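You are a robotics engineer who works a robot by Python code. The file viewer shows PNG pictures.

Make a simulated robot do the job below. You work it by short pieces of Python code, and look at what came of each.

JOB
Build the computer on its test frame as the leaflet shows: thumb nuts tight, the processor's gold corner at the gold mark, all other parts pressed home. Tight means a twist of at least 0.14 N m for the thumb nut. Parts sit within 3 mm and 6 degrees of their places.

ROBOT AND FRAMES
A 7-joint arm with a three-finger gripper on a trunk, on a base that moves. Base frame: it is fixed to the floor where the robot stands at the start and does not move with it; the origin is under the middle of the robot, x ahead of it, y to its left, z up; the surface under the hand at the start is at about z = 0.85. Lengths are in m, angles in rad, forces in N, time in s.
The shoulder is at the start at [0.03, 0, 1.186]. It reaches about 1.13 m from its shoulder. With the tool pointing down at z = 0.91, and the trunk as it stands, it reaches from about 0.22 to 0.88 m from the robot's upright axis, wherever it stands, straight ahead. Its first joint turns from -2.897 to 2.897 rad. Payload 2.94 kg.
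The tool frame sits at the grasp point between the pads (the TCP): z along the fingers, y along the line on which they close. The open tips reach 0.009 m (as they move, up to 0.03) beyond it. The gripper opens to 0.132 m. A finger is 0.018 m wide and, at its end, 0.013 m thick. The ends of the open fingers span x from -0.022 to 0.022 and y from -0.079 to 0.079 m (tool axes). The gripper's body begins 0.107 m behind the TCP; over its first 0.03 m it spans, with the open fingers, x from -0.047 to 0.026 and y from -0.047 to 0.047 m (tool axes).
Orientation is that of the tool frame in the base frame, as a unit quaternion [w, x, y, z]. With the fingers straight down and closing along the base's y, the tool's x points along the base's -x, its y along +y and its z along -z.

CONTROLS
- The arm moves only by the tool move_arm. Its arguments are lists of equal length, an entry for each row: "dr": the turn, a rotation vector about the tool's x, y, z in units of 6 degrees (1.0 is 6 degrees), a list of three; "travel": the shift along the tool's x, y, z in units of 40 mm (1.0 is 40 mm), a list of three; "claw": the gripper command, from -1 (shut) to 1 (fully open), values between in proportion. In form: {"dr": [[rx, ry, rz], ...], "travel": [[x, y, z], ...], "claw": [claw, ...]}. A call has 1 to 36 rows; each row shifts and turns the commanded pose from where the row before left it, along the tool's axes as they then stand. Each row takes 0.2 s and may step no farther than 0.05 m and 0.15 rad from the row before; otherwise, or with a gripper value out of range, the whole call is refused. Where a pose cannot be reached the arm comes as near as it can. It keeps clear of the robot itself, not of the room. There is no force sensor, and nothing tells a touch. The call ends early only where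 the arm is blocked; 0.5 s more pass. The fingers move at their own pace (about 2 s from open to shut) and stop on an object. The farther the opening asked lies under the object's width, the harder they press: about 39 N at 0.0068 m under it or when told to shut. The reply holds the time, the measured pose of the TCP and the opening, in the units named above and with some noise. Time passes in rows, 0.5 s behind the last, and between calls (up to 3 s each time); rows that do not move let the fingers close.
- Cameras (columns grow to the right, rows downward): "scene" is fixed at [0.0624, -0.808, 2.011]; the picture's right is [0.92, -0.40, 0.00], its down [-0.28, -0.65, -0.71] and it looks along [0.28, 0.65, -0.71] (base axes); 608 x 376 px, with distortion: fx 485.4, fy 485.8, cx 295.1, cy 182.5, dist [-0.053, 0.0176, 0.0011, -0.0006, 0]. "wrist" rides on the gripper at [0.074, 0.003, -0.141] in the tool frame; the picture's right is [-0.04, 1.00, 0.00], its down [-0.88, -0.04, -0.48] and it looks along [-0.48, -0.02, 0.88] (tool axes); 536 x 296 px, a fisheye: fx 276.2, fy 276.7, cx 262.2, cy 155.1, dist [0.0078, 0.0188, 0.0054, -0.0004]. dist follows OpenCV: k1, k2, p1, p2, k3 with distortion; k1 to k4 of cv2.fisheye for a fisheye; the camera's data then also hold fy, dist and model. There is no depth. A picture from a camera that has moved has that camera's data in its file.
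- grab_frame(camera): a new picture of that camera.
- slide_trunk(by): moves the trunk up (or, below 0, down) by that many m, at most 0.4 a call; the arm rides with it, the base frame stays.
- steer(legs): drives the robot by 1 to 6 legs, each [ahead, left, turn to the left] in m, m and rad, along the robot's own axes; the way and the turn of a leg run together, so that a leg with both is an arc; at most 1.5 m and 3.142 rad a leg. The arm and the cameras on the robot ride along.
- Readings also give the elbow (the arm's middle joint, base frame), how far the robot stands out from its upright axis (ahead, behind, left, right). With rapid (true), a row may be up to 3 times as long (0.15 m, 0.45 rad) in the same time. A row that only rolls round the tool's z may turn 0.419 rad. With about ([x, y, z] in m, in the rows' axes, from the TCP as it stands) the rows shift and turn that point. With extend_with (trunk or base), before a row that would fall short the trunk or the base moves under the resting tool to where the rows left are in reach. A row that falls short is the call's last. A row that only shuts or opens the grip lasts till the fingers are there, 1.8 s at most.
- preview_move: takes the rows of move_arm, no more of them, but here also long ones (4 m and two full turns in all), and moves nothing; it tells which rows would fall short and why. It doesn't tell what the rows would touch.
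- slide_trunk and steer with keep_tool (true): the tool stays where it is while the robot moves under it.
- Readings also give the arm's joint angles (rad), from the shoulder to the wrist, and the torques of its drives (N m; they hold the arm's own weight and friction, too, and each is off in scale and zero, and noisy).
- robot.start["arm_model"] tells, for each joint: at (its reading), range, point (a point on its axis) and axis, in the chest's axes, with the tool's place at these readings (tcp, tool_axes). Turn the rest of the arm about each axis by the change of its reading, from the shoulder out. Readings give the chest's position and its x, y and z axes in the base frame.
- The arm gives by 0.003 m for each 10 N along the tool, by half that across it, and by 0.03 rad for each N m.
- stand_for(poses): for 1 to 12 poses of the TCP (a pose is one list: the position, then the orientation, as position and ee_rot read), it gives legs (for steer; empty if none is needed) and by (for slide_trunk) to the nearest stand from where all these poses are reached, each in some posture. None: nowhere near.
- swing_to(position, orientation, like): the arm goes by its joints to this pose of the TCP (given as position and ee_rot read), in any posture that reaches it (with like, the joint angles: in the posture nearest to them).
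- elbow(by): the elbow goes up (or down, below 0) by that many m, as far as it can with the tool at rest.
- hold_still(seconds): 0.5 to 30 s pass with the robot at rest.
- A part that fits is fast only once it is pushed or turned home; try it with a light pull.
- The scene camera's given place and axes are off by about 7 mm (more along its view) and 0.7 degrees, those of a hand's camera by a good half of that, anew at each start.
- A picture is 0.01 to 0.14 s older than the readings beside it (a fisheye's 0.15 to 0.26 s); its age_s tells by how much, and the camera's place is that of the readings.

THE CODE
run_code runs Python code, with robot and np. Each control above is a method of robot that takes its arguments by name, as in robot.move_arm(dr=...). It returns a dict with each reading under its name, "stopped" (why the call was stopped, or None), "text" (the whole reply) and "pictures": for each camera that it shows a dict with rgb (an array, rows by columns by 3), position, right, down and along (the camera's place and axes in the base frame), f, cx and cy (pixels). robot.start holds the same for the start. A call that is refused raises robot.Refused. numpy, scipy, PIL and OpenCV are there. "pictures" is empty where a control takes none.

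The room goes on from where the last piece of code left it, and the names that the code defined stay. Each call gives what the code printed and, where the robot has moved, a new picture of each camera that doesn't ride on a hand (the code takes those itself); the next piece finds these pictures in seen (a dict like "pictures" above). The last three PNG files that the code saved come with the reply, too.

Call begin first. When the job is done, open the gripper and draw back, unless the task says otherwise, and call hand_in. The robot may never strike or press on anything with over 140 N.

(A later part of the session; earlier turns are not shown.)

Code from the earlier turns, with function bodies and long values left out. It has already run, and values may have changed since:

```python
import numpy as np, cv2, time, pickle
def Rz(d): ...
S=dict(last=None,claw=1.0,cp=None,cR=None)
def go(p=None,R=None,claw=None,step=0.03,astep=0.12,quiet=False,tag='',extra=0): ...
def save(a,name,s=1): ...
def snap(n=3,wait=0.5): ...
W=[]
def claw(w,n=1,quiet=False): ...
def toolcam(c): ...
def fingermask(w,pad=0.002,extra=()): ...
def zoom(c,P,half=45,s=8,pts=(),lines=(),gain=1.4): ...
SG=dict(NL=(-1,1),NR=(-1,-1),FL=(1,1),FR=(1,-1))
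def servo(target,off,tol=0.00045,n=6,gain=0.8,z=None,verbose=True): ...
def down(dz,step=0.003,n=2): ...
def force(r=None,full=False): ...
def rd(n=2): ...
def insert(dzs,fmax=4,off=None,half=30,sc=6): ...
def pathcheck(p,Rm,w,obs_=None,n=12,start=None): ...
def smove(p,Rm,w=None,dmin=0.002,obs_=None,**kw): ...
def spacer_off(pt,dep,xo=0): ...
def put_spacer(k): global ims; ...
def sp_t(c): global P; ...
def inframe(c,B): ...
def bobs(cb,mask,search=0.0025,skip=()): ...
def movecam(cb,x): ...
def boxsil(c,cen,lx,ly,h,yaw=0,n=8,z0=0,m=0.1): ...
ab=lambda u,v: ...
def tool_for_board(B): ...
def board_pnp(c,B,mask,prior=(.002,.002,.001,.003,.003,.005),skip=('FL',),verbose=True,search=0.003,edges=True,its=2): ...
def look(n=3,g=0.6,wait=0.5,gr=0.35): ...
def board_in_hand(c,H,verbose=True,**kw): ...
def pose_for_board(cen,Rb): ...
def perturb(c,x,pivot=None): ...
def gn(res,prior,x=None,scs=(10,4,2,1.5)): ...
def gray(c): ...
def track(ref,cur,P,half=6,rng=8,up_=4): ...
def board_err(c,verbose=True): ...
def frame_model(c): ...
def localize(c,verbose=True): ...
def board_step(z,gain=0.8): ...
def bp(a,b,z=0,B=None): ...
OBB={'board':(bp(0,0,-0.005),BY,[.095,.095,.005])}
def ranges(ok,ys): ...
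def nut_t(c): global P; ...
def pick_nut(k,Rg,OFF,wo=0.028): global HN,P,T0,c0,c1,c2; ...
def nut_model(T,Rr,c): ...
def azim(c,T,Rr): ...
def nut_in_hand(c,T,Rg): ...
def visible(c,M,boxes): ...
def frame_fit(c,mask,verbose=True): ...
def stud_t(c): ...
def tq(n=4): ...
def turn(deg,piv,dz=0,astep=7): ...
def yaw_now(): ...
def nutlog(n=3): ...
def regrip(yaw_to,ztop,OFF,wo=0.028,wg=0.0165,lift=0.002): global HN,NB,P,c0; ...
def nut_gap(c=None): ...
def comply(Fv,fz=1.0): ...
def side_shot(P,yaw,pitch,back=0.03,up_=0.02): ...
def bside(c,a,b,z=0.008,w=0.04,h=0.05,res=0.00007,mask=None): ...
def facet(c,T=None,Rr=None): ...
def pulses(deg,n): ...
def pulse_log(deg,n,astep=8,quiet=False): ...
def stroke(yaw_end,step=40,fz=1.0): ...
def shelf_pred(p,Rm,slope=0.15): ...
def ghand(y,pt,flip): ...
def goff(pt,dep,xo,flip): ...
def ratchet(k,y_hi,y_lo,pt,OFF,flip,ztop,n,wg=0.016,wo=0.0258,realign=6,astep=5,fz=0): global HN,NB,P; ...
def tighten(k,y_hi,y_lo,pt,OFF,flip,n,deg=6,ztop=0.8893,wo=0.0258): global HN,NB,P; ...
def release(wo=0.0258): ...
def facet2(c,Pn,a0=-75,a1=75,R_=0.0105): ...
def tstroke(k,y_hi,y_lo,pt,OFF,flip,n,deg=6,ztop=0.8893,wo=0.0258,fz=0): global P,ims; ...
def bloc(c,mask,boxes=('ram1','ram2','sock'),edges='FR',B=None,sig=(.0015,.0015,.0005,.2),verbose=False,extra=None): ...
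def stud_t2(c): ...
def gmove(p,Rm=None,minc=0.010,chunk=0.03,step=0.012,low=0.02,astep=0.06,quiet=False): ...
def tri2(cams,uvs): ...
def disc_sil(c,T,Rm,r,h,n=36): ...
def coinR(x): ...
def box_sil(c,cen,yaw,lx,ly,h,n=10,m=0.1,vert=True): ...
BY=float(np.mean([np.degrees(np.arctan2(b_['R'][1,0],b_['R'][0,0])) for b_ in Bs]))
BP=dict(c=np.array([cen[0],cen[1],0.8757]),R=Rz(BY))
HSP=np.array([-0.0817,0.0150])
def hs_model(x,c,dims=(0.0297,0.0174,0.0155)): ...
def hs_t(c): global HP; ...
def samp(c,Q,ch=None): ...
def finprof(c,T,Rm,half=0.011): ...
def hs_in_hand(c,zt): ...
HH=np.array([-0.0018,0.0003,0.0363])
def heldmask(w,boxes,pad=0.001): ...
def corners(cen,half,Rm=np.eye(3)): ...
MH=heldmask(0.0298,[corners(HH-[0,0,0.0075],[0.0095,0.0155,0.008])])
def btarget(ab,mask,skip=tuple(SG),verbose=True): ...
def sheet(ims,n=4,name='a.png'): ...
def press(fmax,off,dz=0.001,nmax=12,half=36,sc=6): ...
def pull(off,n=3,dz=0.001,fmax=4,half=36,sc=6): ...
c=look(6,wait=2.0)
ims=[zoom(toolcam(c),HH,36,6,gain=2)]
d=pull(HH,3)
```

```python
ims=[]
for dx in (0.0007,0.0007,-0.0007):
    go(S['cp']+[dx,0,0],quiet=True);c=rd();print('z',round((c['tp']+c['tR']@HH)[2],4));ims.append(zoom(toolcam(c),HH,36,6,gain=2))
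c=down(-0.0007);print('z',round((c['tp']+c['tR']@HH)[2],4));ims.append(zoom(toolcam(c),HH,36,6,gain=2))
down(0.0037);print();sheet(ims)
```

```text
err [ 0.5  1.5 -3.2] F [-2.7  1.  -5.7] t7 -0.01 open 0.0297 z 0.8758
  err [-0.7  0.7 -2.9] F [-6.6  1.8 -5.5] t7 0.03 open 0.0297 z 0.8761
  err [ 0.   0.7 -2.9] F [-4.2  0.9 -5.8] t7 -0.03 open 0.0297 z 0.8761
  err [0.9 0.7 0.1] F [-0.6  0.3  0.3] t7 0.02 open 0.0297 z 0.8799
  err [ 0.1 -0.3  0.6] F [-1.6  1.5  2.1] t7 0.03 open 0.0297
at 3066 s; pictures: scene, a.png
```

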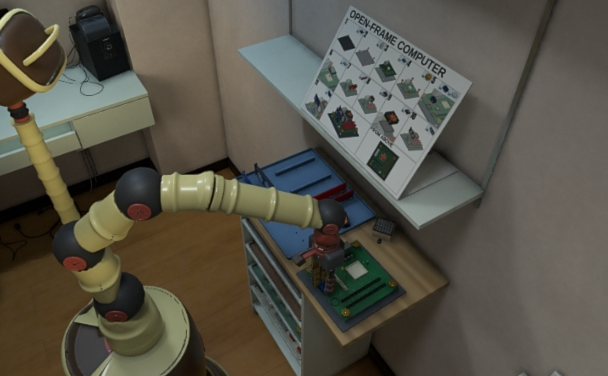

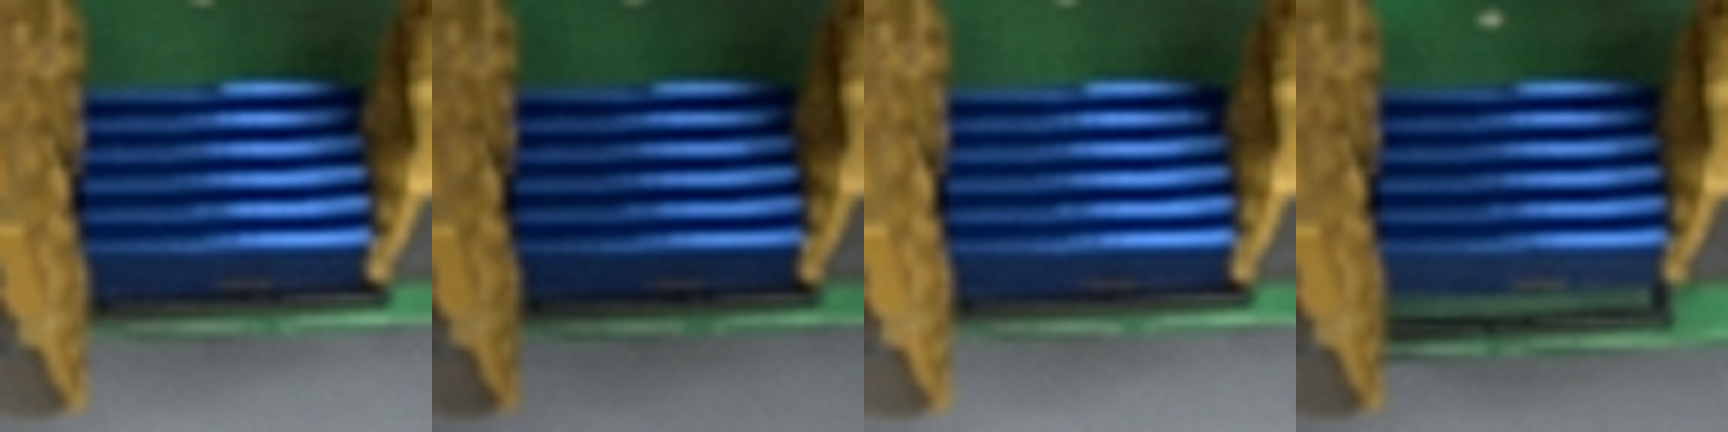

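```python
def rel(c,off,mask,ab=(0,0)):
    "held point in board axes, from the picture"
    B_=board_pnp(c,BP,mask,skip=tuple(SG),edges='NFLR',verbose=False);q=B_['R'].T@(c['tp']+c['tR']@off-B_['c']);return (q-[ab[0],ab[1],0])*1e3
def step(dz=0,dx=0,dy=0,off=None,mask=None,ab=(0,0),n=3,half=36,sc=6):
    go(S['cp']+np.r_[Rz(BY)[:2,:2]@[dx,dy],-dz],step=0.003,quiet=True);c=snap(n);c['F']=force(c['r']);e=(c['tp']-S['cp'])*1e3
    q=rel(c,off,mask,ab);ims.append(zoom(toolcam(c),off,half,sc,gain=2));print('rel',q.round(2),'err',e.round(1),'F',c['F'].round(1),'open',c['r']['opening']);c['q']=q;c['e']=e;return c
kw=dict(off=HH,mask=MH,ab=HSP);ims=[]
step(-0.003,**kw);c=step(0,**kw);print(hs_in_hand(c,0.0216+0.0015))
for i in range(9):
    c=step(0.0008,**kw)
    if c['F'][2]>9: break
sheet(ims)
```

```text
rel [-0.16  0.1   2.6 ] err [ 0.4  1.3 -0.8] F [ 0.2  0.1 -0.3] open 0.0297
rel [-0.17  0.16  2.59] err [ 0.4  1.3 -0.9] F [-0.3  0.   0.2] open 0.0297
x [-0.0028 -0.0025] n 4 ends -0.015 0.0151 len 0.0301
(array([-0.0026,  0.0001,  0.0231]), np.float64(1.1190581936148807))
rel [-0.19  0.18  2.67] err [ 0.4  1.3 -0. ] F [ 0.1  0.1 -0.5] open 0.0297
rel [-0.37  0.15  1.57] err [ 0.3  0.4 -0.8] F [ 0.1 -0.1 -0.1] open 0.0297
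rel [-0.39  0.06  0.96] err [ 0.1  0.9 -0.3] F [-2.5  0.9  0.9] open 0.0297
rel [-0.29  0.04  0.33] err [0.1 1.  0.2] F [-1.3  0.2  1.1] open 0.0297
rel [-0.27  0.11  0.25] err [0.2 1.6 0.7] F [-2.2 -0.2  4.5] open 0.0297
rel [-0.28  0.18  0.25] err [0.2 1.6 1.5] F [-2.2  0.2  4. ] open 0.0297
rel [-0.25  0.05  0.14] err [0.1 1.5 2.2] F [-1.8  1.   6.2] open 0.0297
rel [-0.28  0.06  0.16] err [0.2 1.6 3. ] F [-3.3  0.1  9.2] open 0.0297
at 3075 s; pictures: scene, a.png
```

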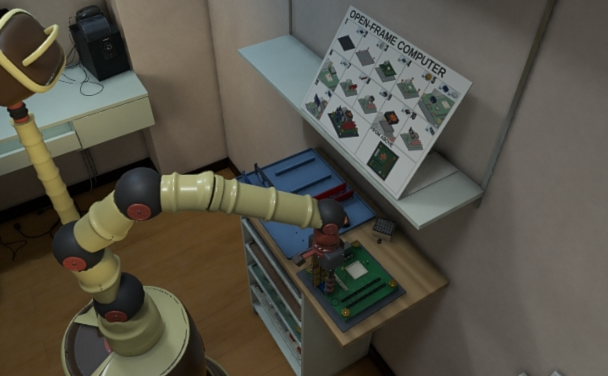

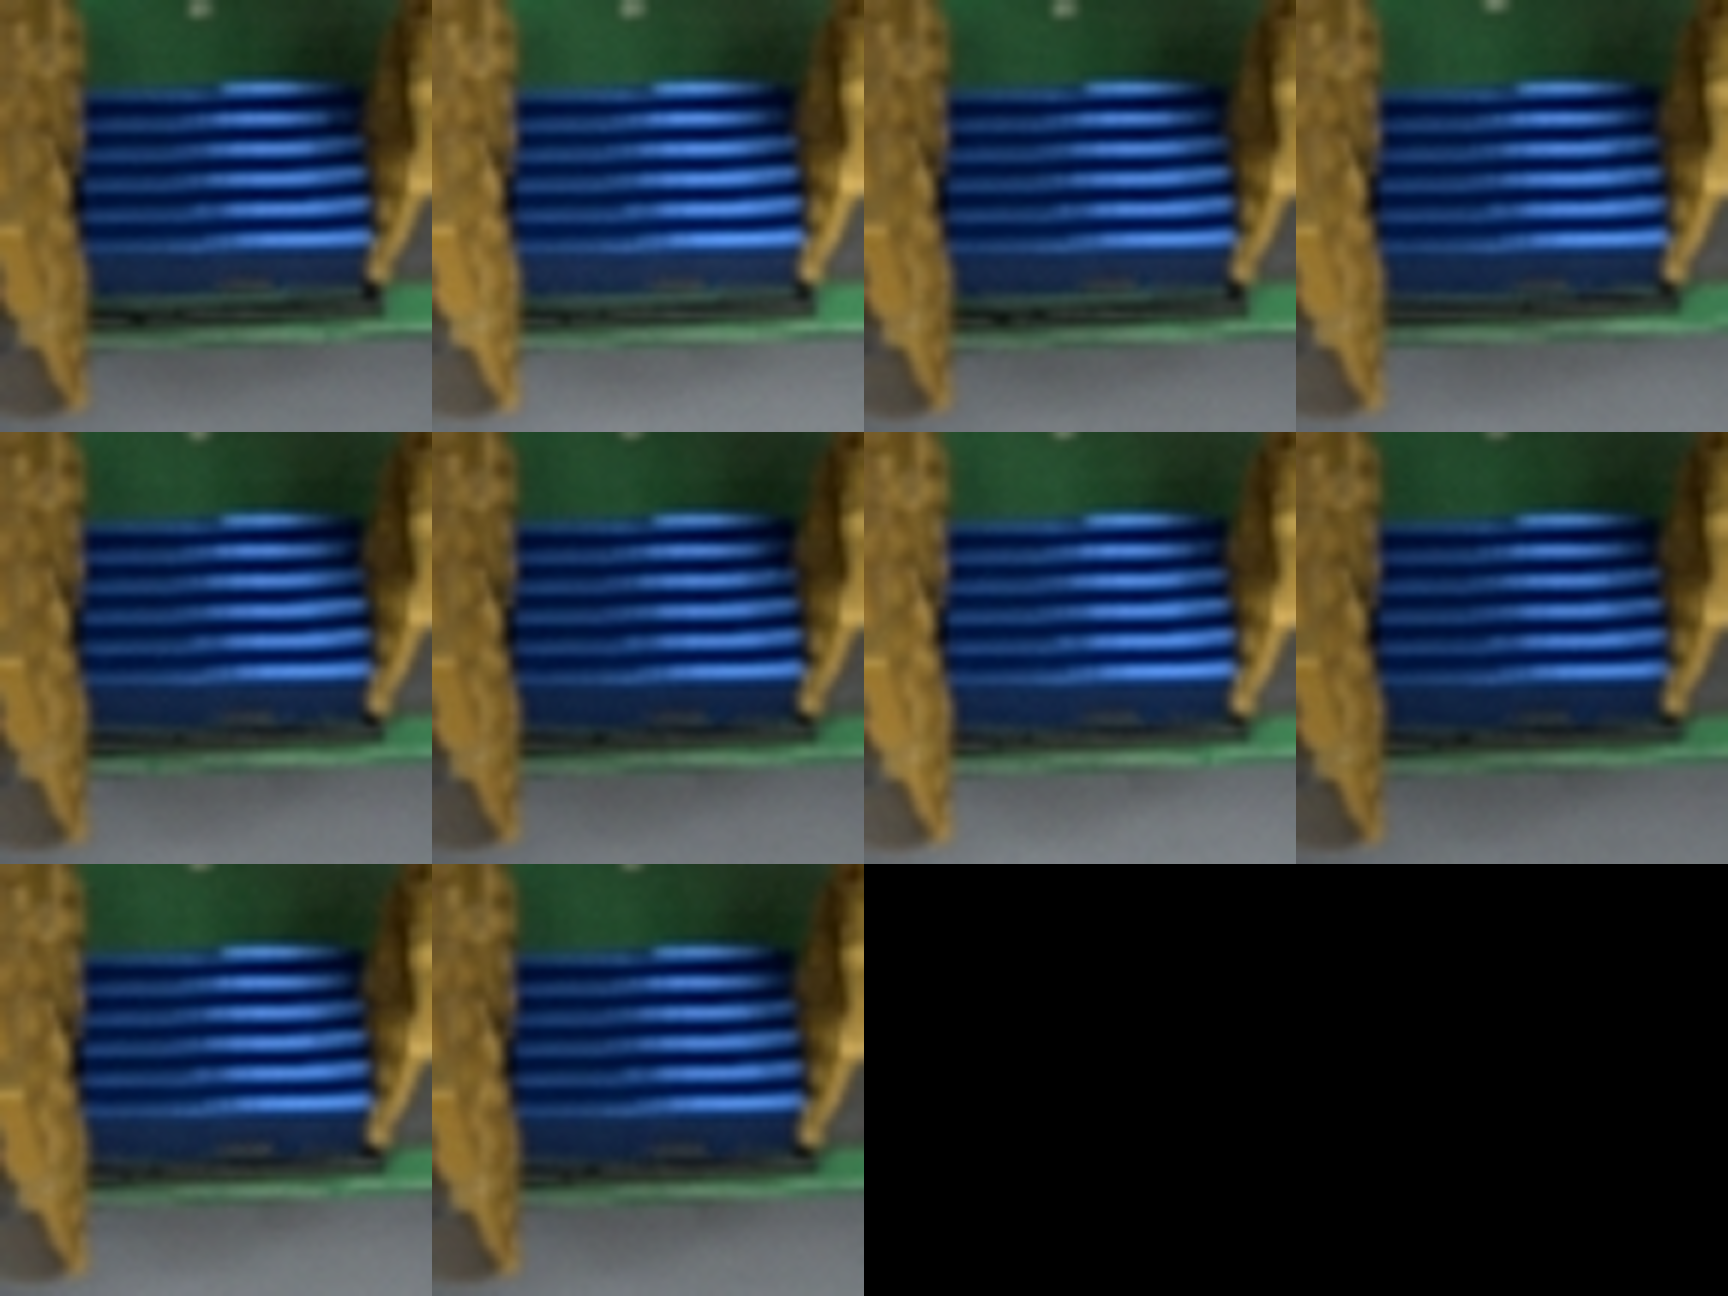

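```python
for i in range(len(W)-62,len(W)):
    c=W[i]
    if c['r']['time']<3008: continue
    print(i,round(c['r']['time']),rel(c,HH,MH,HSP).round(2),force(c['r']).round(1),c['r']['opening'])
```

```text
800 3014 [0.15 0.11 0.11] [ 1.8  0.3 -0.8] 0.0298
801 3014 [ 0.33  0.34 -0.45] [0.2 0.1 0.5] 0.0298
802 3016 [ 0.21  0.26 -0.88] [ 0.2 -0.2  1.8] 0.0298
803 3017 [ 0.26  0.21 -0.97] [-1.4 -0.5  4.8] 0.0298
804 3018 [ 0.25  0.24 -0.99] [-2.1 -0.3  7.2] 0.0298
805 3019 [ 0.27  0.24 -1.1 ] [-2.6 -0.   8.7] 0.0298
806 3020 [ 0.3   0.25 -1.18] [-3.7  0.2 11.2] 0.0298
807 3020 [ 0.3   0.26 -1.17] [-4.9  0.3 13.8] 0.0298
808 3021 [ 0.4   0.19 -1.39] [-5.8  0.5 15.8] 0.0298
809 3023 [ 0.36  0.2  -1.14] [1.1 1.  2.1] 0.0298
810 3023 [ 0.17  0.14 -0.96] [ 1.9  1.3 -0.9] 0.0298
811 3024 [ 0.14  0.   -0.43] [ 2.1  1.2 -1.5] 0.0298
812 3026 [-0.16  0.33  0.98] [ 0.7 -0.2  0.3] 0.0298
813 3027 [-0.49  0.05  1.37] [-0.6 -0.3  0.3] 0.0298
814 3028 [-0.46  0.06  2.35] [ 0.5 -0.  -0.5] 0.0298
815 3029 [-0.48  0.4   1.93] [0.1 0.1 0. ] 0.0298
816 3030 [-0.33  0.69  1.19] [-0.1  0.3 -0.2] 0.0298
817 3031 [-0.36  0.28  0.9 ] [1.1 0.1 1.1] 0.0298
818 3032 [-0.08  0.28  0.54] [2.  0.4 2.9] 0.0298
819 3032 [ 0.18  0.21 -1.02] [ 2.7 -1.2  3.6] 0.0298
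820 3033 [ 0.22  0.23 -1.13] [-1.9 -0.2  8.8] 0.0298
821 3034 [ 0.32  0.23 -1.32] [-4.2  0.4 13.4] 0.0298
822 3035 [ 0.35  0.2  -1.4 ] [-6.1  0.7 18.5] 0.0298
823 3036 [ 0.34  0.11 -1.44] [-7.9  0.9 23. ] 0.0298
824 3037 [ 0.37  0.09 -1.5 ] [-8.5  0.9 26.6] 0.0298
825 3038 [ 0.32  0.13 -1.42] [-9.2  1.2 30.8] 0.0298
826 3040 [ 0.18  0.04 -0.97] [1.5 0.9 0.1] 0.0298
827 3041 [0.2  0.07 0.37] [1.1 0.9 0.6] 0.0298
828 3042 [0.22 0.29 0.67] [ 0.5 -0.1 -0.4] 0.0298
829 3042 [-0.34  0.24  1.82] [ 0.2 -0.4 -0.2] 0.0298
830 3044 [0.09 0.7  3.34] [-0.2 -0.1  0.2] 0.0298
831 3044 [0.04 0.72 3.34] [ 0.  -0.  -0.2] 0.0298
832 3045 [-0.51  0.15  3.86] [-0.7  0.2  0.3] 0.0298
833 3046 [ 0.58 -0.11  3.14] [-0.5  0.1  0. ] 0.0298
834 3047 [ 0.59 -0.07  3.1 ] [-0.1 -0.  -0.2] 0.0298
835 3048 [-0.82  0.16  1.86] [-0.1  0.1 -0.4] 0.0298
836 3050 [-0.62  0.22  1.31] [ 0.7 -0.2  0.5] 0.0298
837 3050 [-0.44 -0.05  0.9 ] [1.8 0.3 2.8] 0.0298
838 3051 [ 0.3   0.16 -1.07] [1.2 0.7 2. ] 0.0298
839 3052 [ 0.14  0.34 -1.22] [2.7 0.4 5.9] 0.0298
840 3053 [ 0.17  0.28 -1.33] [-1.5  1.8 10.8] 0.0298
841 3054 [ 0.01  0.14 -0.82] [ 5.2  0.1 -2.1] 0.0298
842 3057 [-0.98  0.07 -0.05] [-0.5  0.  -0.1] 0.0359
843 3059 [-0.63  0.44  0.58] [1.4 1.  1.4] 0.0297
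844 3060 [-0.7   0.43  0.66] [ 1.9  1.5 -0.8] 0.0297
845 3060 [-0.64  0.44  0.59] [ 3.   1.2 -3.7] 0.0297
846 3061 [-0.67  0.44  0.63] [ 3.2  0.8 -5.5] 0.0297
847 3062 [-0.62  0.45  0.52] [-2.7  1.  -5.7] 0.0297
848 3063 [-0.66  0.42  0.65] [-6.6  1.8 -5.5] 0.0297
849 3064 [-0.67  0.43  0.65] [-4.2  0.9 -5.8] 0.0297
850 3065 [ 0.5  -0.51  4.17] [-0.6  0.3  0.3] 0.0297
851 3066 [-0.29 -0.07  0.3 ] [-1.6  1.5  2.1] 0.0297
852 3068 [-0.16  0.1   2.6 ] [ 0.2  0.1 -0.3] 0.0297
853 3068 [-0.17  0.16  2.59] [-0.3  0.   0.2] 0.0297
854 3069 [-0.19  0.18  2.67] [ 0.1  0.1 -0.5] 0.0297
855 3070 [-0.37  0.15  1.57] [ 0.1 -0.1 -0.1] 0.0297
856 3071 [-0.39  0.06  0.96] [-2.5  0.9  0.9] 0.0297
857 3072 [-0.29  0.04  0.33] [-1.3  0.2  1.1] 0.0297
858 3073 [-0.27  0.11  0.25] [-2.2 -0.2  4.5] 0.0297
859 3074 [-0.28  0.18  0.25] [-2.2  0.2  4. ] 0.0297
860 3074 [-0.25  0.05  0.14] [-1.8  1.   6.2] 0.0297
861 3075 [-0.28  0.06  0.16] [-3.3  0.1  9.2] 0.0297
at 3075 s; pictures: none, as the robot has not moved
```

```python
ims=[]
step(-0.0015,**kw);step(-0.0015,**kw)
for i in range(3):
    c=step(-0.0007,**kw)
    if c['F'][2]<-3 or c['q'][2]>1.0: break
```

```text
rel [-0.23  0.1   0.12] err [0.2 1.6 1.5] F [-2.6 -0.4  5.9] open 0.0297
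rel [-0.29  0.22  0.28] err [0.2 1.7 0.1] F [-0.7 -1.1  1.9] open 0.0297
rel [-0.24  0.63  0.33] err [0.7 2.2 0.1] F [-1.   0.1 -0.1] open 0.0297
rel [-0.26 -0.    1.06] err [ 0.6  0.5 -0.7] F [-2.8  1.4  0.9] open 0.0297
at 3079 s; pictures: scene
```

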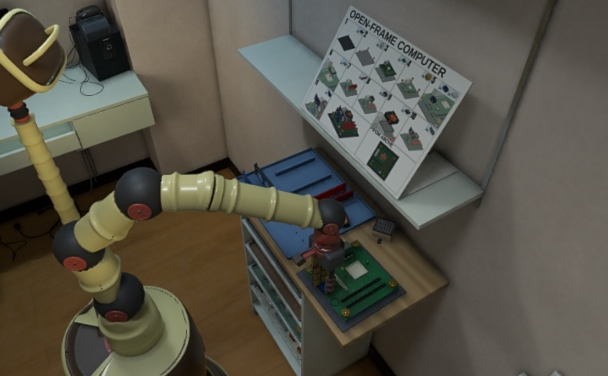

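```python
ims=[]
step(0.001,dy=0.0,**kw);step(0.001,**kw);step(0.003,**kw);step(0.003,**kw);step(-0.0055,**kw)
claw(0.036,quiet=True);look(2,wait=2.0);step(0,**kw)
claw(0.0235,quiet=True);step(0,**kw);step(0.003,**kw);step(0.002,**kw);step(-0.005,**kw)
for i in range(3):
    c=step(-0.0006,**kw)
    if c['F'][2]<-2.8: break
sheet(ims)
```

```text
rel [-0.25  0.09  0.66] err [ 0.5  0.6 -0.2] F [-1.6 -0.3  0.3] open 0.0297
rel [-0.34  0.16  0.4 ] err [1.1 1.4 1.4] F [-2.2 -0.1  3.9] open 0.0297
rel [-0.29  0.09  0.24] err [1.1 1.2 4.3] F [-3.2  1.1  8.7] open 0.0297
rel [-0.17  0.05  0.05] err [1.3 1.3 7.1] F [-5.5  0.6 14.8] open 0.0297
rel [-0.23  0.1   0.25] err [1.3 1.3 1.8] F [-2.7 -0.3  4.2] open 0.0297
rel [-0.09  0.08 -0.92] err [ 0.2  0.3 -0.2] F [ 0.  -0.2  1. ] open 0.0363
rel [-0.63 -0.09 -1.18] err [ 0.  -0.6  0.1] F [-5.3  1.1  2. ] open 0.0303
rel [-0.53 -0.01 -1.33] err [-0.1 -0.6  2.9] F [-3.6  0.2  6.2] open 0.0303
rel [-0.54  0.02 -1.28] err [ 0.4 -0.5  4.9] F [-7.9  1.3 11.8] open 0.0303
rel [-0.61  0.04 -1.2 ] err [ 0.3 -0.4  0. ] F [-1.7 -0.4  2.3] open 0.0303
rel [-0.64  0.33 -0.98] err [ 0.2 -0.1 -0.3] F [-0.6 -0.3 -0.4] open 0.0303
rel [-0.86 -0.05 -0.59] err [ 0.2  0.3 -0.7] F [-0.2  0.4  0.1] open 0.0303
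rel [-0.06 -0.07 -0.18] err [ 1.2  0.1 -1.3] F [-1.2  0.7  0.3] open 0.0303
at 3095 s; pictures: scene, a.png
```

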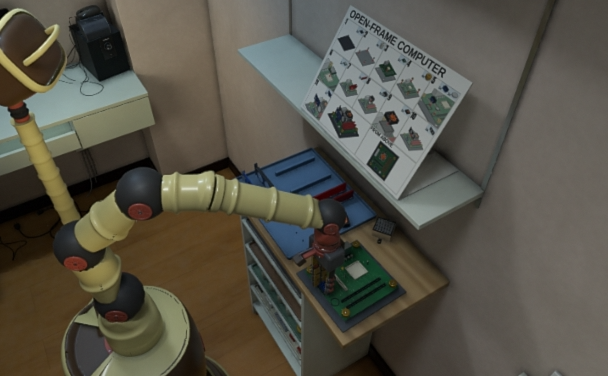

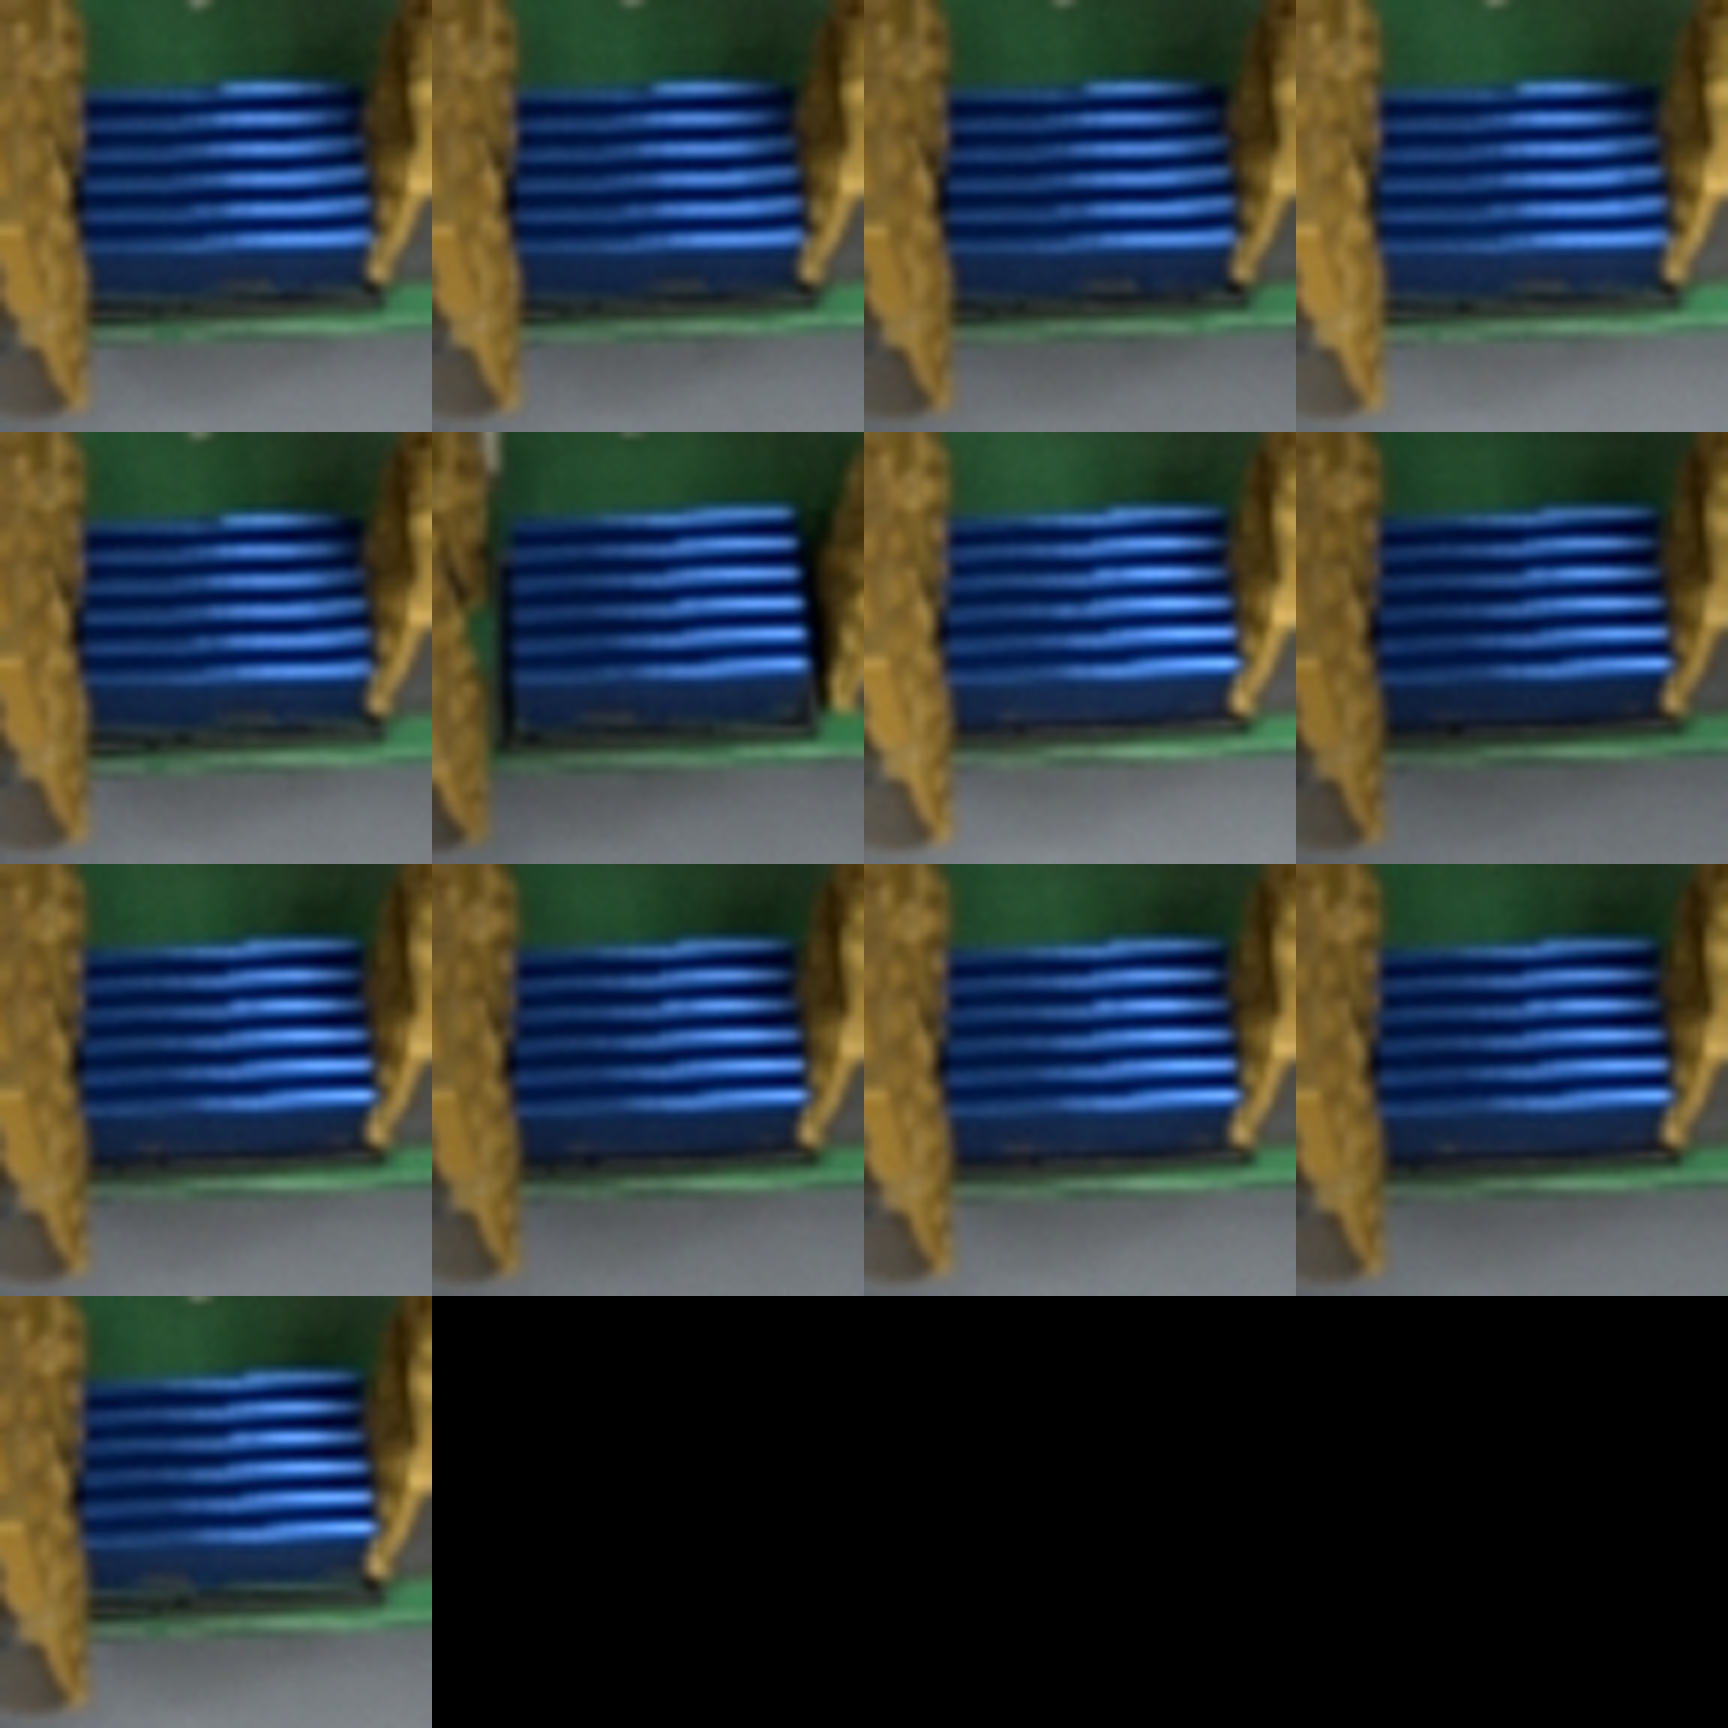

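```python
ims=[]
step(0.001,dx=-0.0004,**kw);step(0.001,**kw);step(0.002,**kw);step(-0.002,**kw)
claw(0.036,quiet=True);look(2,wait=2.0);print('released');c=step(0,**kw)
claw(0.028,quiet=True);print('light grip');step(0,**kw)
for i in range(4):
    c=step(-0.0006,**kw)
    if c['F'][2]<-2.8: break
sheet(ims)
```

```text
rel [ 0.03 -0.08 -0.71] err [ 1.4  0.  -0.7] F [-0.   1.4 -0.1] open 0.0303
rel [-0.69 -0.09 -1.33] err [0.1 0.5 0.5] F [-0.3  1.8  1.6] open 0.0303
rel [-0.59 -0.07 -1.49] err [0.7 0.3 1.8] F [-1.6  0.4  6.5] open 0.0303
rel [-0.6   0.05 -1.37] err [ 0.8  0.4 -0. ] F [-0.4 -0.5  2.5] open 0.0303
released
rel [-1.03  0.08 -1.82] err [0.1 0.  0.1] F [-0.3 -0.1  0.3] open 0.0359
light grip
rel [-0.64  0.37 -1.14] err [0.6 0.6 0.5] F [ 1.2 -0.3  0.3] open 0.0301
rel [-0.7   0.35 -1.1 ] err [ 0.6  0.6 -0.1] F [ 1.6 -0.3  1. ] open 0.0301
rel [-0.61  0.35 -1.21] err [ 0.6  0.5 -0.7] F [ 2.4  1.  -1.7] open 0.0301
rel [-0.64  0.36 -1.21] err [ 0.2  0.4 -0.7] F [ 0.6 -0.1 -4.6] open 0.0301
at 3107 s; pictures: scene, a.png
```

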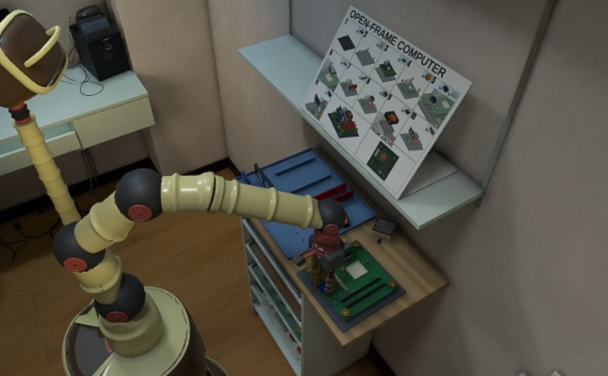

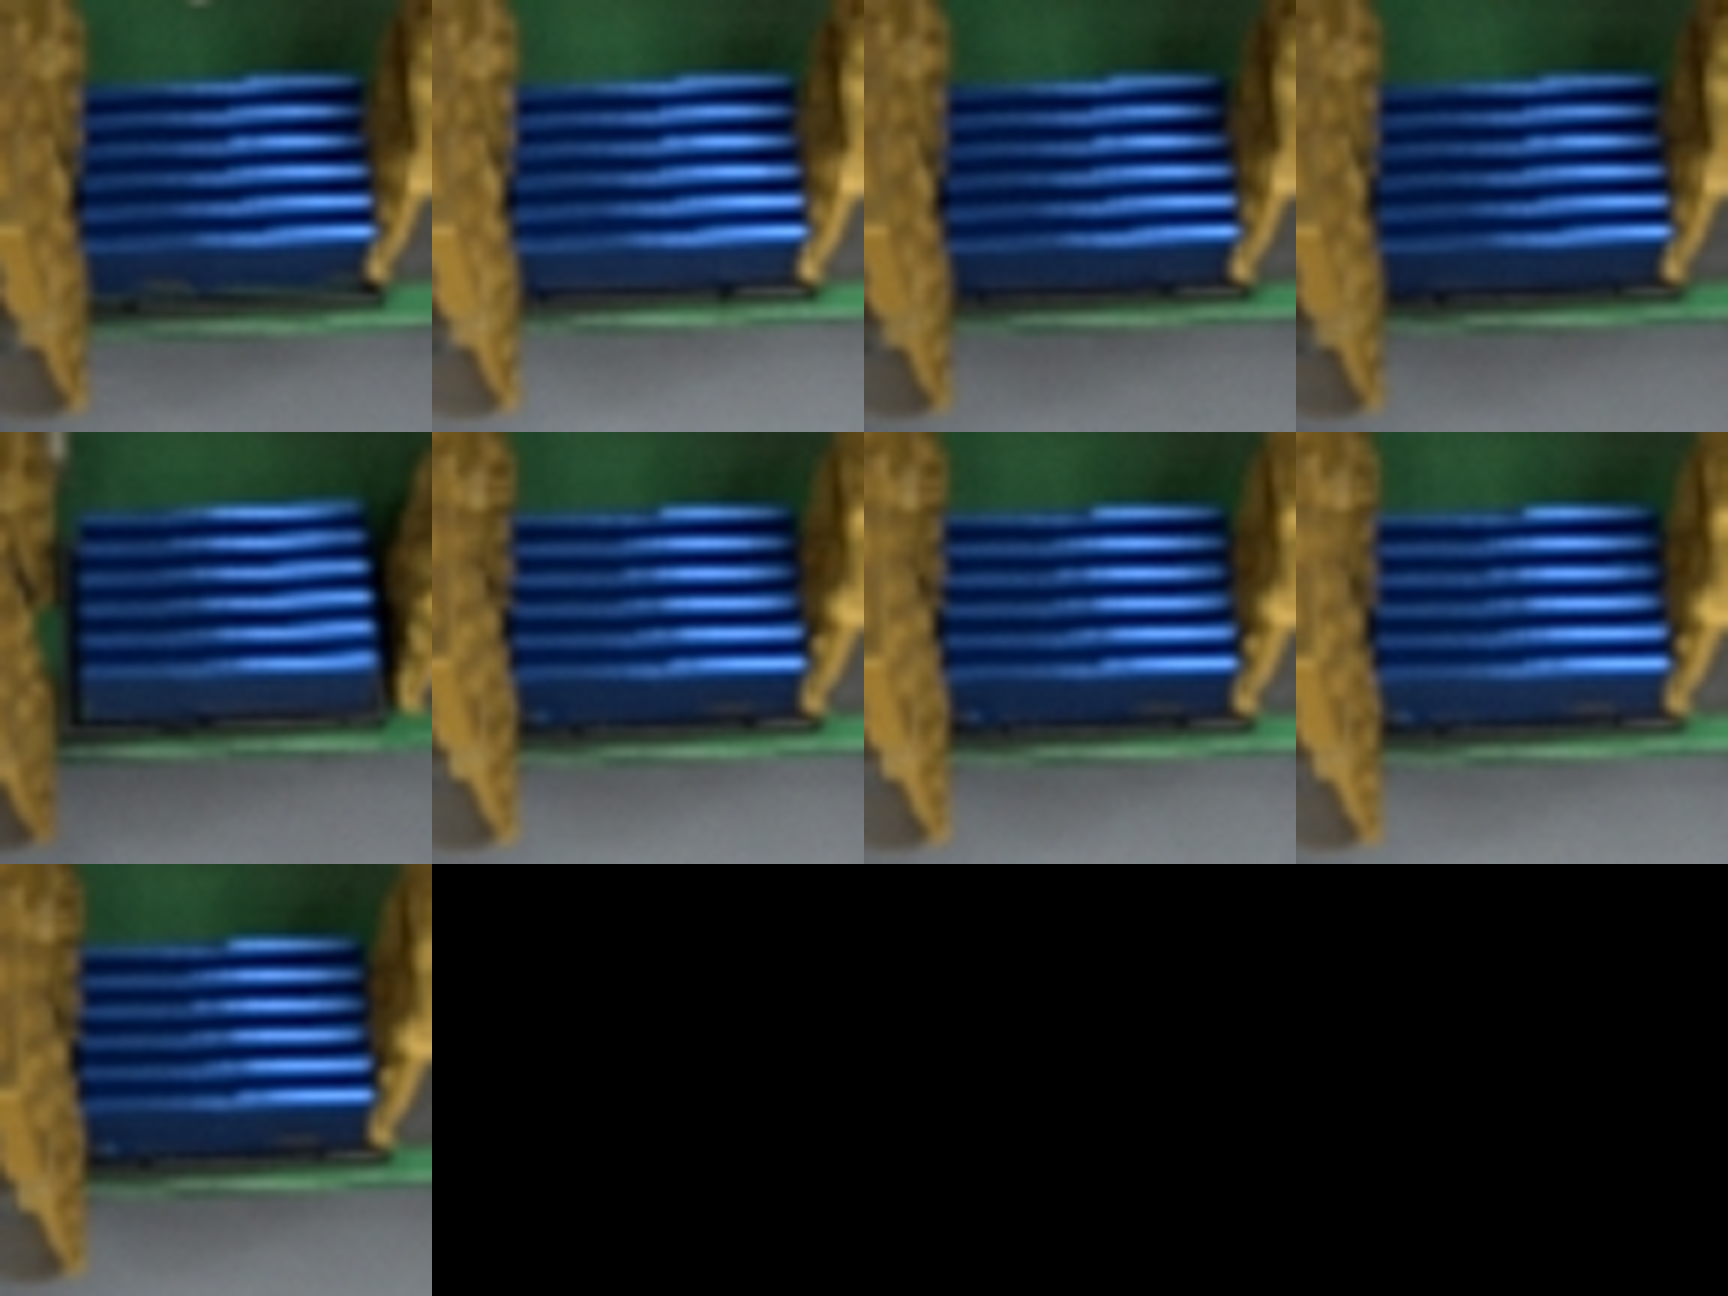

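```python
from scipy.optimize import minimize
def hs_pose(c,mask=None,zt=0.0137):
    B_=board_pnp(c,BP,MH if mask is None else mask,skip=tuple(SG),edges='NFLR',verbose=False);cb=inframe(c,B_)
    s=np.arange(-0.0072,0.0072,0.0001);res=[]
    bs=np.linspace(-0.012,0.012,9)
    for b_ in bs:
        Q=np.array([HSP[0],HSP[1]+b_,zt])+s[:,None,None]*[1,0,0]+np.linspace(-.0015,.0015,5)[None,:,None]*[0,1,0]
        pf=samp(cb,Q,[0,.5,.5]).mean(1);pf=pf-pf.mean();z_=(pf*np.hanning(len(s))*np.exp(2j*np.pi*s/0.00342)).sum();res.append(np.angle(-z_)/2/np.pi*3.42)
    k_=np.polyfit(bs*1e3,res,1);return round(k_[1],2),round(-np.degrees(k_[0]),2)
for i in list(range(802,len(W))):
    c=W[i];q=rel(c,HH,MH,HSP);print(i,round(c['r']['time']),c['r']['opening'],q.round(2),force(c['r']).round(0),'t7',c['r']['joint torques'][6],'part da, yaw',hs_pose(c))
```

```text
0298 [-0.33  0.69  1.19] [-0.  0. -0.] t7 0.0 part da, yaw (np.float64(0.49), np.float64(-0.32))
817 3031 0.0298 [-0.36  0.28  0.9 ] [1. 0. 1.] t7 -0.01 part da, yaw (np.float64(0.33), np.float64(-0.31))
818 3032 0.0298 [-0.08  0.28  0.54] [2. 0. 3.] t7 0.02 part da, yaw (np.float64(0.46), np.float64(-0.26))
819 3032 0.0298 [ 0.18  0.21 -1.02] [ 3. -1.  4.] t7 0.03 part da, yaw (np.float64(0.01), np.float64(-0.37))
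820 3033 0.0298 [ 0.22  0.23 -1.13] [-2. -0.  9.] t7 -0.04 part da, yaw (np.float64(-0.01), np.float64(-0.38))
821 3034 0.0298 [ 0.32  0.23 -1.32] [-4.  0. 13.] t7 0.04 part da, yaw (np.float64(-0.04), np.float64(-0.33))
822 3035 0.0298 [ 0.35  0.2  -1.4 ] [-6.  1. 18.] t7 0.09 part da, yaw (np.float64(-0.07), np.float64(-0.31))
823 3036 0.0298 [ 0.34  0.11 -1.44] [-8.  1. 23.] t7 0.03 part da, yaw (np.float64(-0.12), np.float64(-0.25))
824 3037 0.0298 [ 0.37  0.09 -1.5 ] [-9.  1. 27.] t7 0.05 part da, yaw (np.float64(-0.13), np.float64(-0.19))
825 3038 0.0298 [ 0.32  0.13 -1.42] [-9.  1. 31.] t7 0.07 part da, yaw (np.float64(-0.16), np.float64(-0.1))
826 3040 0.0298 [ 0.18  0.04 -0.97] [1. 1. 0.] t7 -0.01 part da, yaw (np.float64(0.04), np.float64(-0.31))
827 3041 0.0298 [0.2  0.07 0.37] [1. 1. 1.] t7 0.03 part da, yaw (np.float64(0.62), np.float64(-0.35))
828 3042 0.0298 [0.22 0.29 0.67] [ 1. -0. -0.] t7 -0.04 part da, yaw (np.float64(0.78), np.float64(-0.32))
829 3042 0.0298 [-0.34  0.24  1.82] [ 0. -0. -0.] t7 -0.03 part da, yaw (np.float64(0.73), np.float64(-0.35))
830 3044 0.0298 [0.09 0.7  3.34] [-0. -0.  0.] t7 0.01 part da, yaw (np.float64(-0.89), np.float64(-1.41))
831 3044 0.0298 [0.04 0.72 3.34] [ 0. -0. -0.] t7 -0.03 part da, yaw (np.float64(-0.18), np.float64(4.07))
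832 3045 0.0298 [-0.51  0.15  3.86] [-1.  0.  0.] t7 -0.03 part da, yaw (np.float64(1.41), np.float64(-0.3))
833 3046 0.0298 [ 0.58 -0.11  3.14] [-0.  0.  0.] t7 0.0 part da, yaw (np.float64(-1.25), np.float64(-0.35))
834 3047 0.0298 [ 0.59 -0.07  3.1 ] [-0. -0. -0.] t7 -0.05 part da, yaw (np.float64(-1.26), np.float64(-0.36))
835 3048 0.0298 [-0.82  0.16  1.86] [-0.  0. -0.] t7 0.01 part da, yaw (np.float64(0.27), np.float64(-0.3))
836 3050 0.0298 [-0.62  0.22  1.31] [ 1. -0.  1.] t7 -0.03 part da, yaw (np.float64(0.23), np.float64(-0.25))
837 3050 0.0298 [-0.44 -0.05  0.9 ] [2. 0. 3.] t7 0.01 part da, yaw (np.float64(0.22), np.float64(-0.25))
838 3051 0.0298 [ 0.3   0.16 -1.07] [1. 1. 2.] t7 0.0 part da, yaw (np.float64(0.1), np.float64(-0.2))
839 3052 0.0298 [ 0.14  0.34 -1.22] [3. 0. 6.] t7 0.03 part da, yaw (np.float64(-0.2), np.float64(-0.29))
840 3053 0.0298 [ 0.17  0.28 -1.33] [-2.  2. 11.] t7 0.03 part da, yaw (np.float64(-0.22), np.float64(-0.24))
841 3054 0.0298 [ 0.01  0.14 -0.82] [ 5.  0. -2.] t7 0.06 part da, yaw (np.float64(-0.12), np.float64(-0.15))
842 3057 0.0359 [-0.98  0.07 -0.05] [-1.  0. -0.] t7 -0.01 part da, yaw (np.float64(-0.17), np.float64(0.7))
843 3059 0.0297 [-0.63  0.44  0.58] [1. 1. 1.] t7 -0.06 part da, yaw (np.float64(0.23), np.float64(0.36))
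844 3060 0.0297 [-0.7   0.43  0.66] [ 2.  2. -1.] t7 0.05 part da, yaw (np.float64(0.19), np.float64(0.33))
845 3060 0.0297 [-0.64  0.44  0.59] [ 3.  1. -4.] t7 -0.01 part da, yaw (np.float64(0.21), np.float64(0.28))
846 3061 0.0297 [-0.67  0.44  0.63] [ 3.  1. -6.] t7 -0.07 part da, yaw (np.float64(0.19), np.float64(0.31))
847 3062 0.0297 [-0.62  0.45  0.52] [-3.  1. -6.] t7 -0.01 part da, yaw (np.float64(0.22), np.float64(0.33))
848 3063 0.0297 [-0.66  0.42  0.65] [-7.  2. -5.] t7 0.03 part da, yaw (np.float64(0.27), np.float64(0.27))
849 3064 0.0297 [-0.67  0.43  0.65] [-4.  1. -6.] t7 -0.03 part da, yaw (np.float64(0.25), np.float64(0.3))
850 3065 0.0297 [ 0.5  -0.51  4.17] [-1.  0.  0.] t7 0.02 part da, yaw (np.float64(-0.57), np.float64(0.11))
851 3066 0.0297 [-0.29 -0.07  0.3 ] [-2.  2.  2.] t7 0.03 part da, yaw (np.float64(0.44), np.float64(0.25))
852 3068 0.0297 [-0.16  0.1   2.6 ] [ 0.  0. -0.] t7 -0.06 part da, yaw (np.float64(1.55), np.float64(0.23))
853 3068 0.0297 [-0.17  0.16  2.59] [-0.  0.  0.] t7 -0.07 part da, yaw (np.float64(1.53), np.float64(0.23))
854 3069 0.0297 [-0.19  0.18  2.67] [ 0.  0. -1.] t7 0.0 part da, yaw (np.float64(1.55), np.float64(0.24))
855 3070 0.0297 [-0.37  0.15  1.57] [ 0. -0. -0.] t7 -0.02 part da, yaw (np.float64(0.92), np.float64(0.21))
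856 3071 0.0297 [-0.39  0.06  0.96] [-2.  1.  1.] t7 -0.03 part da, yaw (np.float64(0.64), np.float64(0.19))
857 3072 0.0297 [-0.29  0.04  0.33] [-1.  0.  1.] t7 0.04 part da, yaw (np.float64(0.46), np.float64(0.3))
858 3073 0.0297 [-0.27  0.11  0.25] [-2. -0.  5.] t7 0.04 part da, yaw (np.float64(0.43), np.float64(0.37))
859 3074 0.0297 [-0.28  0.18  0.25] [-2.  0.  4.] t7 0.05 part da, yaw (np.float64(0.43), np.float64(0.38))
860 3074 0.0297 [-0.25  0.05  0.14] [-2.  1.  6.] t7 -0.02 part da, yaw (np.float64(0.37), np.float64(0.27))
861 3075 0.0297 [-0.28  0.06  0.16] [-3.  0.  9.] t7 -0.01 part da, yaw (np.float64(0.37), np.float64(0.28))
862 3076 0.0297 [-0.23  0.1   0.12] [-3. -0.  6.] t7 0.01 part da, yaw (np.float64(0.41), np.float64(0.42))
863 3077 0.0297 [-0.29  0.22  0.28] [-1. -1.  2.] t7 0.02 part da, yaw (np.float64(0.43), np.float64(0.36))
864 3078 0.0297 [-0.24  0.63  0.33] [-1.  0. -0.] t7 -0.03 part da, yaw (np.float64(0.5), np.float64(0.31))
865 3079 0.0297 [-0.26 -0.    1.06] [-3.  1.  1.] t7 -0.02 part da, yaw (np.float64(0.82), np.float64(0.21))
866 3080 0.0297 [-0.25  0.09  0.66] [-2. -0.  0.] t7 0.0 part da, yaw (np.float64(0.65), np.float64(0.26))
867 3081 0.0297 [-0.34  0.16  0.4 ] [-2. -0.  4.] t7 0.0 part da, yaw (np.float64(0.43), np.float64(0.31))
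868 3082 0.0297 [-0.29  0.09  0.24] [-3.  1.  9.] t7 -0.01 part da, yaw (np.float64(0.4), np.float64(0.29))
869 3083 0.0297 [-0.17  0.05  0.05] [-5.  1. 15.] t7 -0.01 part da, yaw (np.float64(0.43), np.float64(0.41))
870 3084 0.0297 [-0.23  0.1   0.25] [-3. -0.  4.] t7 0.01 part da, yaw (np.float64(0.48), np.float64(0.34))
871 3086 0.0363 [-0.07  0.08 -0.93] [-0.  0.  1.] t7 -0.01 part da, yaw (np.float64(0.57), np.float64(0.49))
872 3087 0.0363 [-0.09  0.08 -0.92] [ 0. -0.  1.] t7 -0.03 part da, yaw (np.float64(0.56), np.float64(0.48))
873 3089 0.0303 [-0.63 -0.09 -1.18] [-5.  1.  2.] t7 0.09 part da, yaw (np.float64(0.03), np.float64(0.65))
874 3090 0.0303 [-0.53 -0.01 -1.33] [-4.  0.  6.] t7 0.0 part da, yaw (np.float64(0.03), np.float64(0.62))
875 3091 0.0303 [-0.54  0.02 -1.28] [-8.  1. 12.] t7 0.05 part da, yaw (np.float64(0.07), np.float64(0.67))
876 3092 0.0303 [-0.61  0.04 -1.2 ] [-2. -0.  2.] t7 0.04 part da, yaw (np.float64(0.04), np.float64(0.67))
877 3093 0.0303 [-0.64  0.33 -0.98] [-1. -0. -0.] t7 0.02 part da, yaw (np.float64(0.1), np.float64(0.57))
878 3094 0.0303 [-0.86 -0.05 -0.59] [-0.  0.  0.] t7 -0.09 part da, yaw (np.float64(0.04), np.float64(0.58))
879 3095 0.0303 [-0.06 -0.07 -0.18] [-1.  1.  0.] t7 0.01 part da, yaw (np.float64(1.0), np.float64(0.6))
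880 3096 0.0303 [ 0.03 -0.08 -0.71] [-0.  1. -0.] t7 -0.06 part da, yaw (np.float64(0.85), np.float64(0.52))
881 3097 0.0303 [-0.69 -0.09 -1.33] [-0.  2.  2.] t7 0.05 part da, yaw (np.float64(-0.12), np.float64(0.56))
882 3098 0.0303 [-0.59 -0.07 -1.49] [-2.  0.  7.] t7 -0.01 part da, yaw (np.float64(-0.1), np.float64(0.58))
883 3099 0.0303 [-0.6   0.05 -1.37] [-0. -1.  2.] t7 0.05 part da, yaw (np.float64(-0.06), np.float64(0.59))
884 3102 0.0359 [-0.99  0.08 -1.92] [-0.  0.  0.] t7 0.06 part da, yaw (np.float64(-0.18), np.float64(0.71))
885 3102 0.0359 [-1.03  0.08 -1.82] [-0. -0.  0.] t7 -0.03 part da, yaw (np.float64(-0.2), np.float64(0.68))
886 3104 0.0301 [-0.64  0.37 -1.14] [ 1. -0.  0.] t7 -0.02 part da, yaw (np.float64(0.25), np.float64(-0.01))
887 3105 0.0301 [-0.7   0.35 -1.1 ] [ 2. -0.  1.] t7 0.03 part da, yaw (np.float64(0.21), np.float64(0.04))
888 3106 0.0301 [-0.61  0.35 -1.21] [ 2.  1. -2.] t7 0.0 part da, yaw (np.float64(0.24), np.float64(-0.02))
889 3107 0.0301 [-0.64  0.36 -1.21] [ 1. -0. -5.] t7 0.0 part da, yaw (np.float64(0.22), np.float64(-0.02))
at 3107 s; pictures: none, as the robot has not moved
```

```python
ims=[]
for dz in [0.0012,0.001,0.001,0.001,0.001,0.001,0.001]:
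    c=step(dz,**kw);print('      part',hs_pose(c))
    if c['F'][2]>12: break
for i in range(12):
    c=step(-0.001 if c['F'][2]>1 else -0.0006,**kw);print('      part',hs_pose(c))
    if c['F'][2]<-2.8 or c['q'][2]>-0.3: break
```

```text
rel [-0.66  0.39 -1.07] err [0.1 0.3 0.6] F [ 1.1  1.3 -2. ] open 0.0301
      part (np.float64(0.25), np.float64(-0.01))
rel [-0.67  0.39 -1.09] err [0.2 0.4 1.5] F [-1.   0.1  1.8] open 0.0301
      part (np.float64(0.25), np.float64(0.06))
rel [-0.66  0.36 -1.15] err [0.1 0.3 2.5] F [-0.4  1.3  3.9] open 0.0301
      part (np.float64(0.21), np.float64(-0.0))
rel [-0.63  0.37 -1.18] err [0.1 0.3 3.5] F [-1.   1.3  6.2] open 0.0301
      part (np.float64(0.23), np.float64(-0.04))
rel [-0.63  0.35 -3.15] err [0.8 1.1 2.3] F [-2.9  0.1  5.7] open 0.0301
      part (np.float64(0.14), np.float64(0.06))
rel [-0.63  0.35 -3.06] err [0.7 1.1 3.3] F [-1.5  1.   6.7] open 0.0301
      part (np.float64(0.17), np.float64(-0.05))
rel [-0.6   0.37 -3.11] err [0.5 1.2 4.3] F [-2.4  1.6  9.3] open 0.0301
      part (np.float64(0.17), np.float64(-0.0))
rel [-0.61  0.35 -3.11] err [0.7 1.2 2.9] F [-4.3  2.4  7.1] open 0.0301
      part (np.float64(0.18), np.float64(-0.04))
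rel [-0.54  0.32 -3.24] err [0.7 1.2 1.9] F [-1.   1.4  4.6] open 0.0301
      part (np.float64(0.17), np.float64(0.0))
rel [-0.57  0.32 -3.2 ] err [0.7 1.2 0.9] F [-3.3  2.4  2.8] open 0.0301
      part (np.float64(0.18), np.float64(-0.01))
rel [-0.57  0.28 -3.18] err [1.2 0.7 0.3] F [-2.3  1.9  0.6] open 0.0301
      part (np.float64(0.21), np.float64(-0.05))
rel [-0.58  0.32 -3.2 ] err [ 1.1  0.7 -0.3] F [ 0.8  1.3 -1.1] open 0.0301
      part (np.float64(0.18), np.float64(-0.01))
rel [-0.58  0.34 -3.14] err [ 1.2  0.7 -0.9] F [ 2.3  1.3 -3.5] open 0.0301
      part (np.float64(0.2), np.float64(-0.0))
at 3118 s; pictures: scene
```

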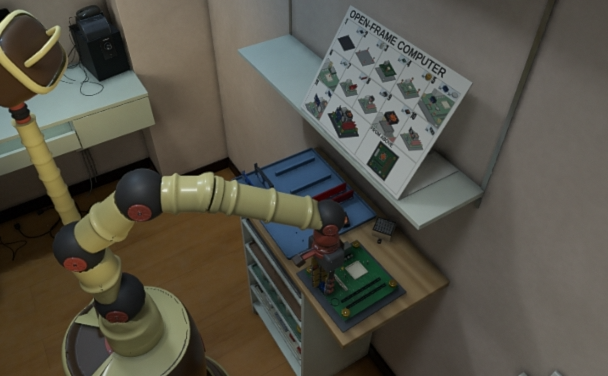

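```python
step(0.001,**kw);claw(0.036,quiet=True);c=look(4);print('released',hs_pose(c))
go(S['cp']+[0,0,0.02],step=0.005,quiet=True);c=look(4);print(hs_pose(c,fingermask(0.036)))
OBB['hs']=(bp(*HSP,0.007),BY,[0.009,0.015,0.007])
save(zoom(c,bp(*HSP,0.007),60,7,gain=1.8),'a.png')
```

```text
rel [-0.57  0.31 -3.21] err [ 0.4  0.7 -0.8] F [ 1.5  1.7 -1.5] open 0.0301
released (np.float64(0.26), np.float64(0.22))
(np.float64(0.3), np.float64(0.19))
at 3122 s; pictures: scene, a.png
```

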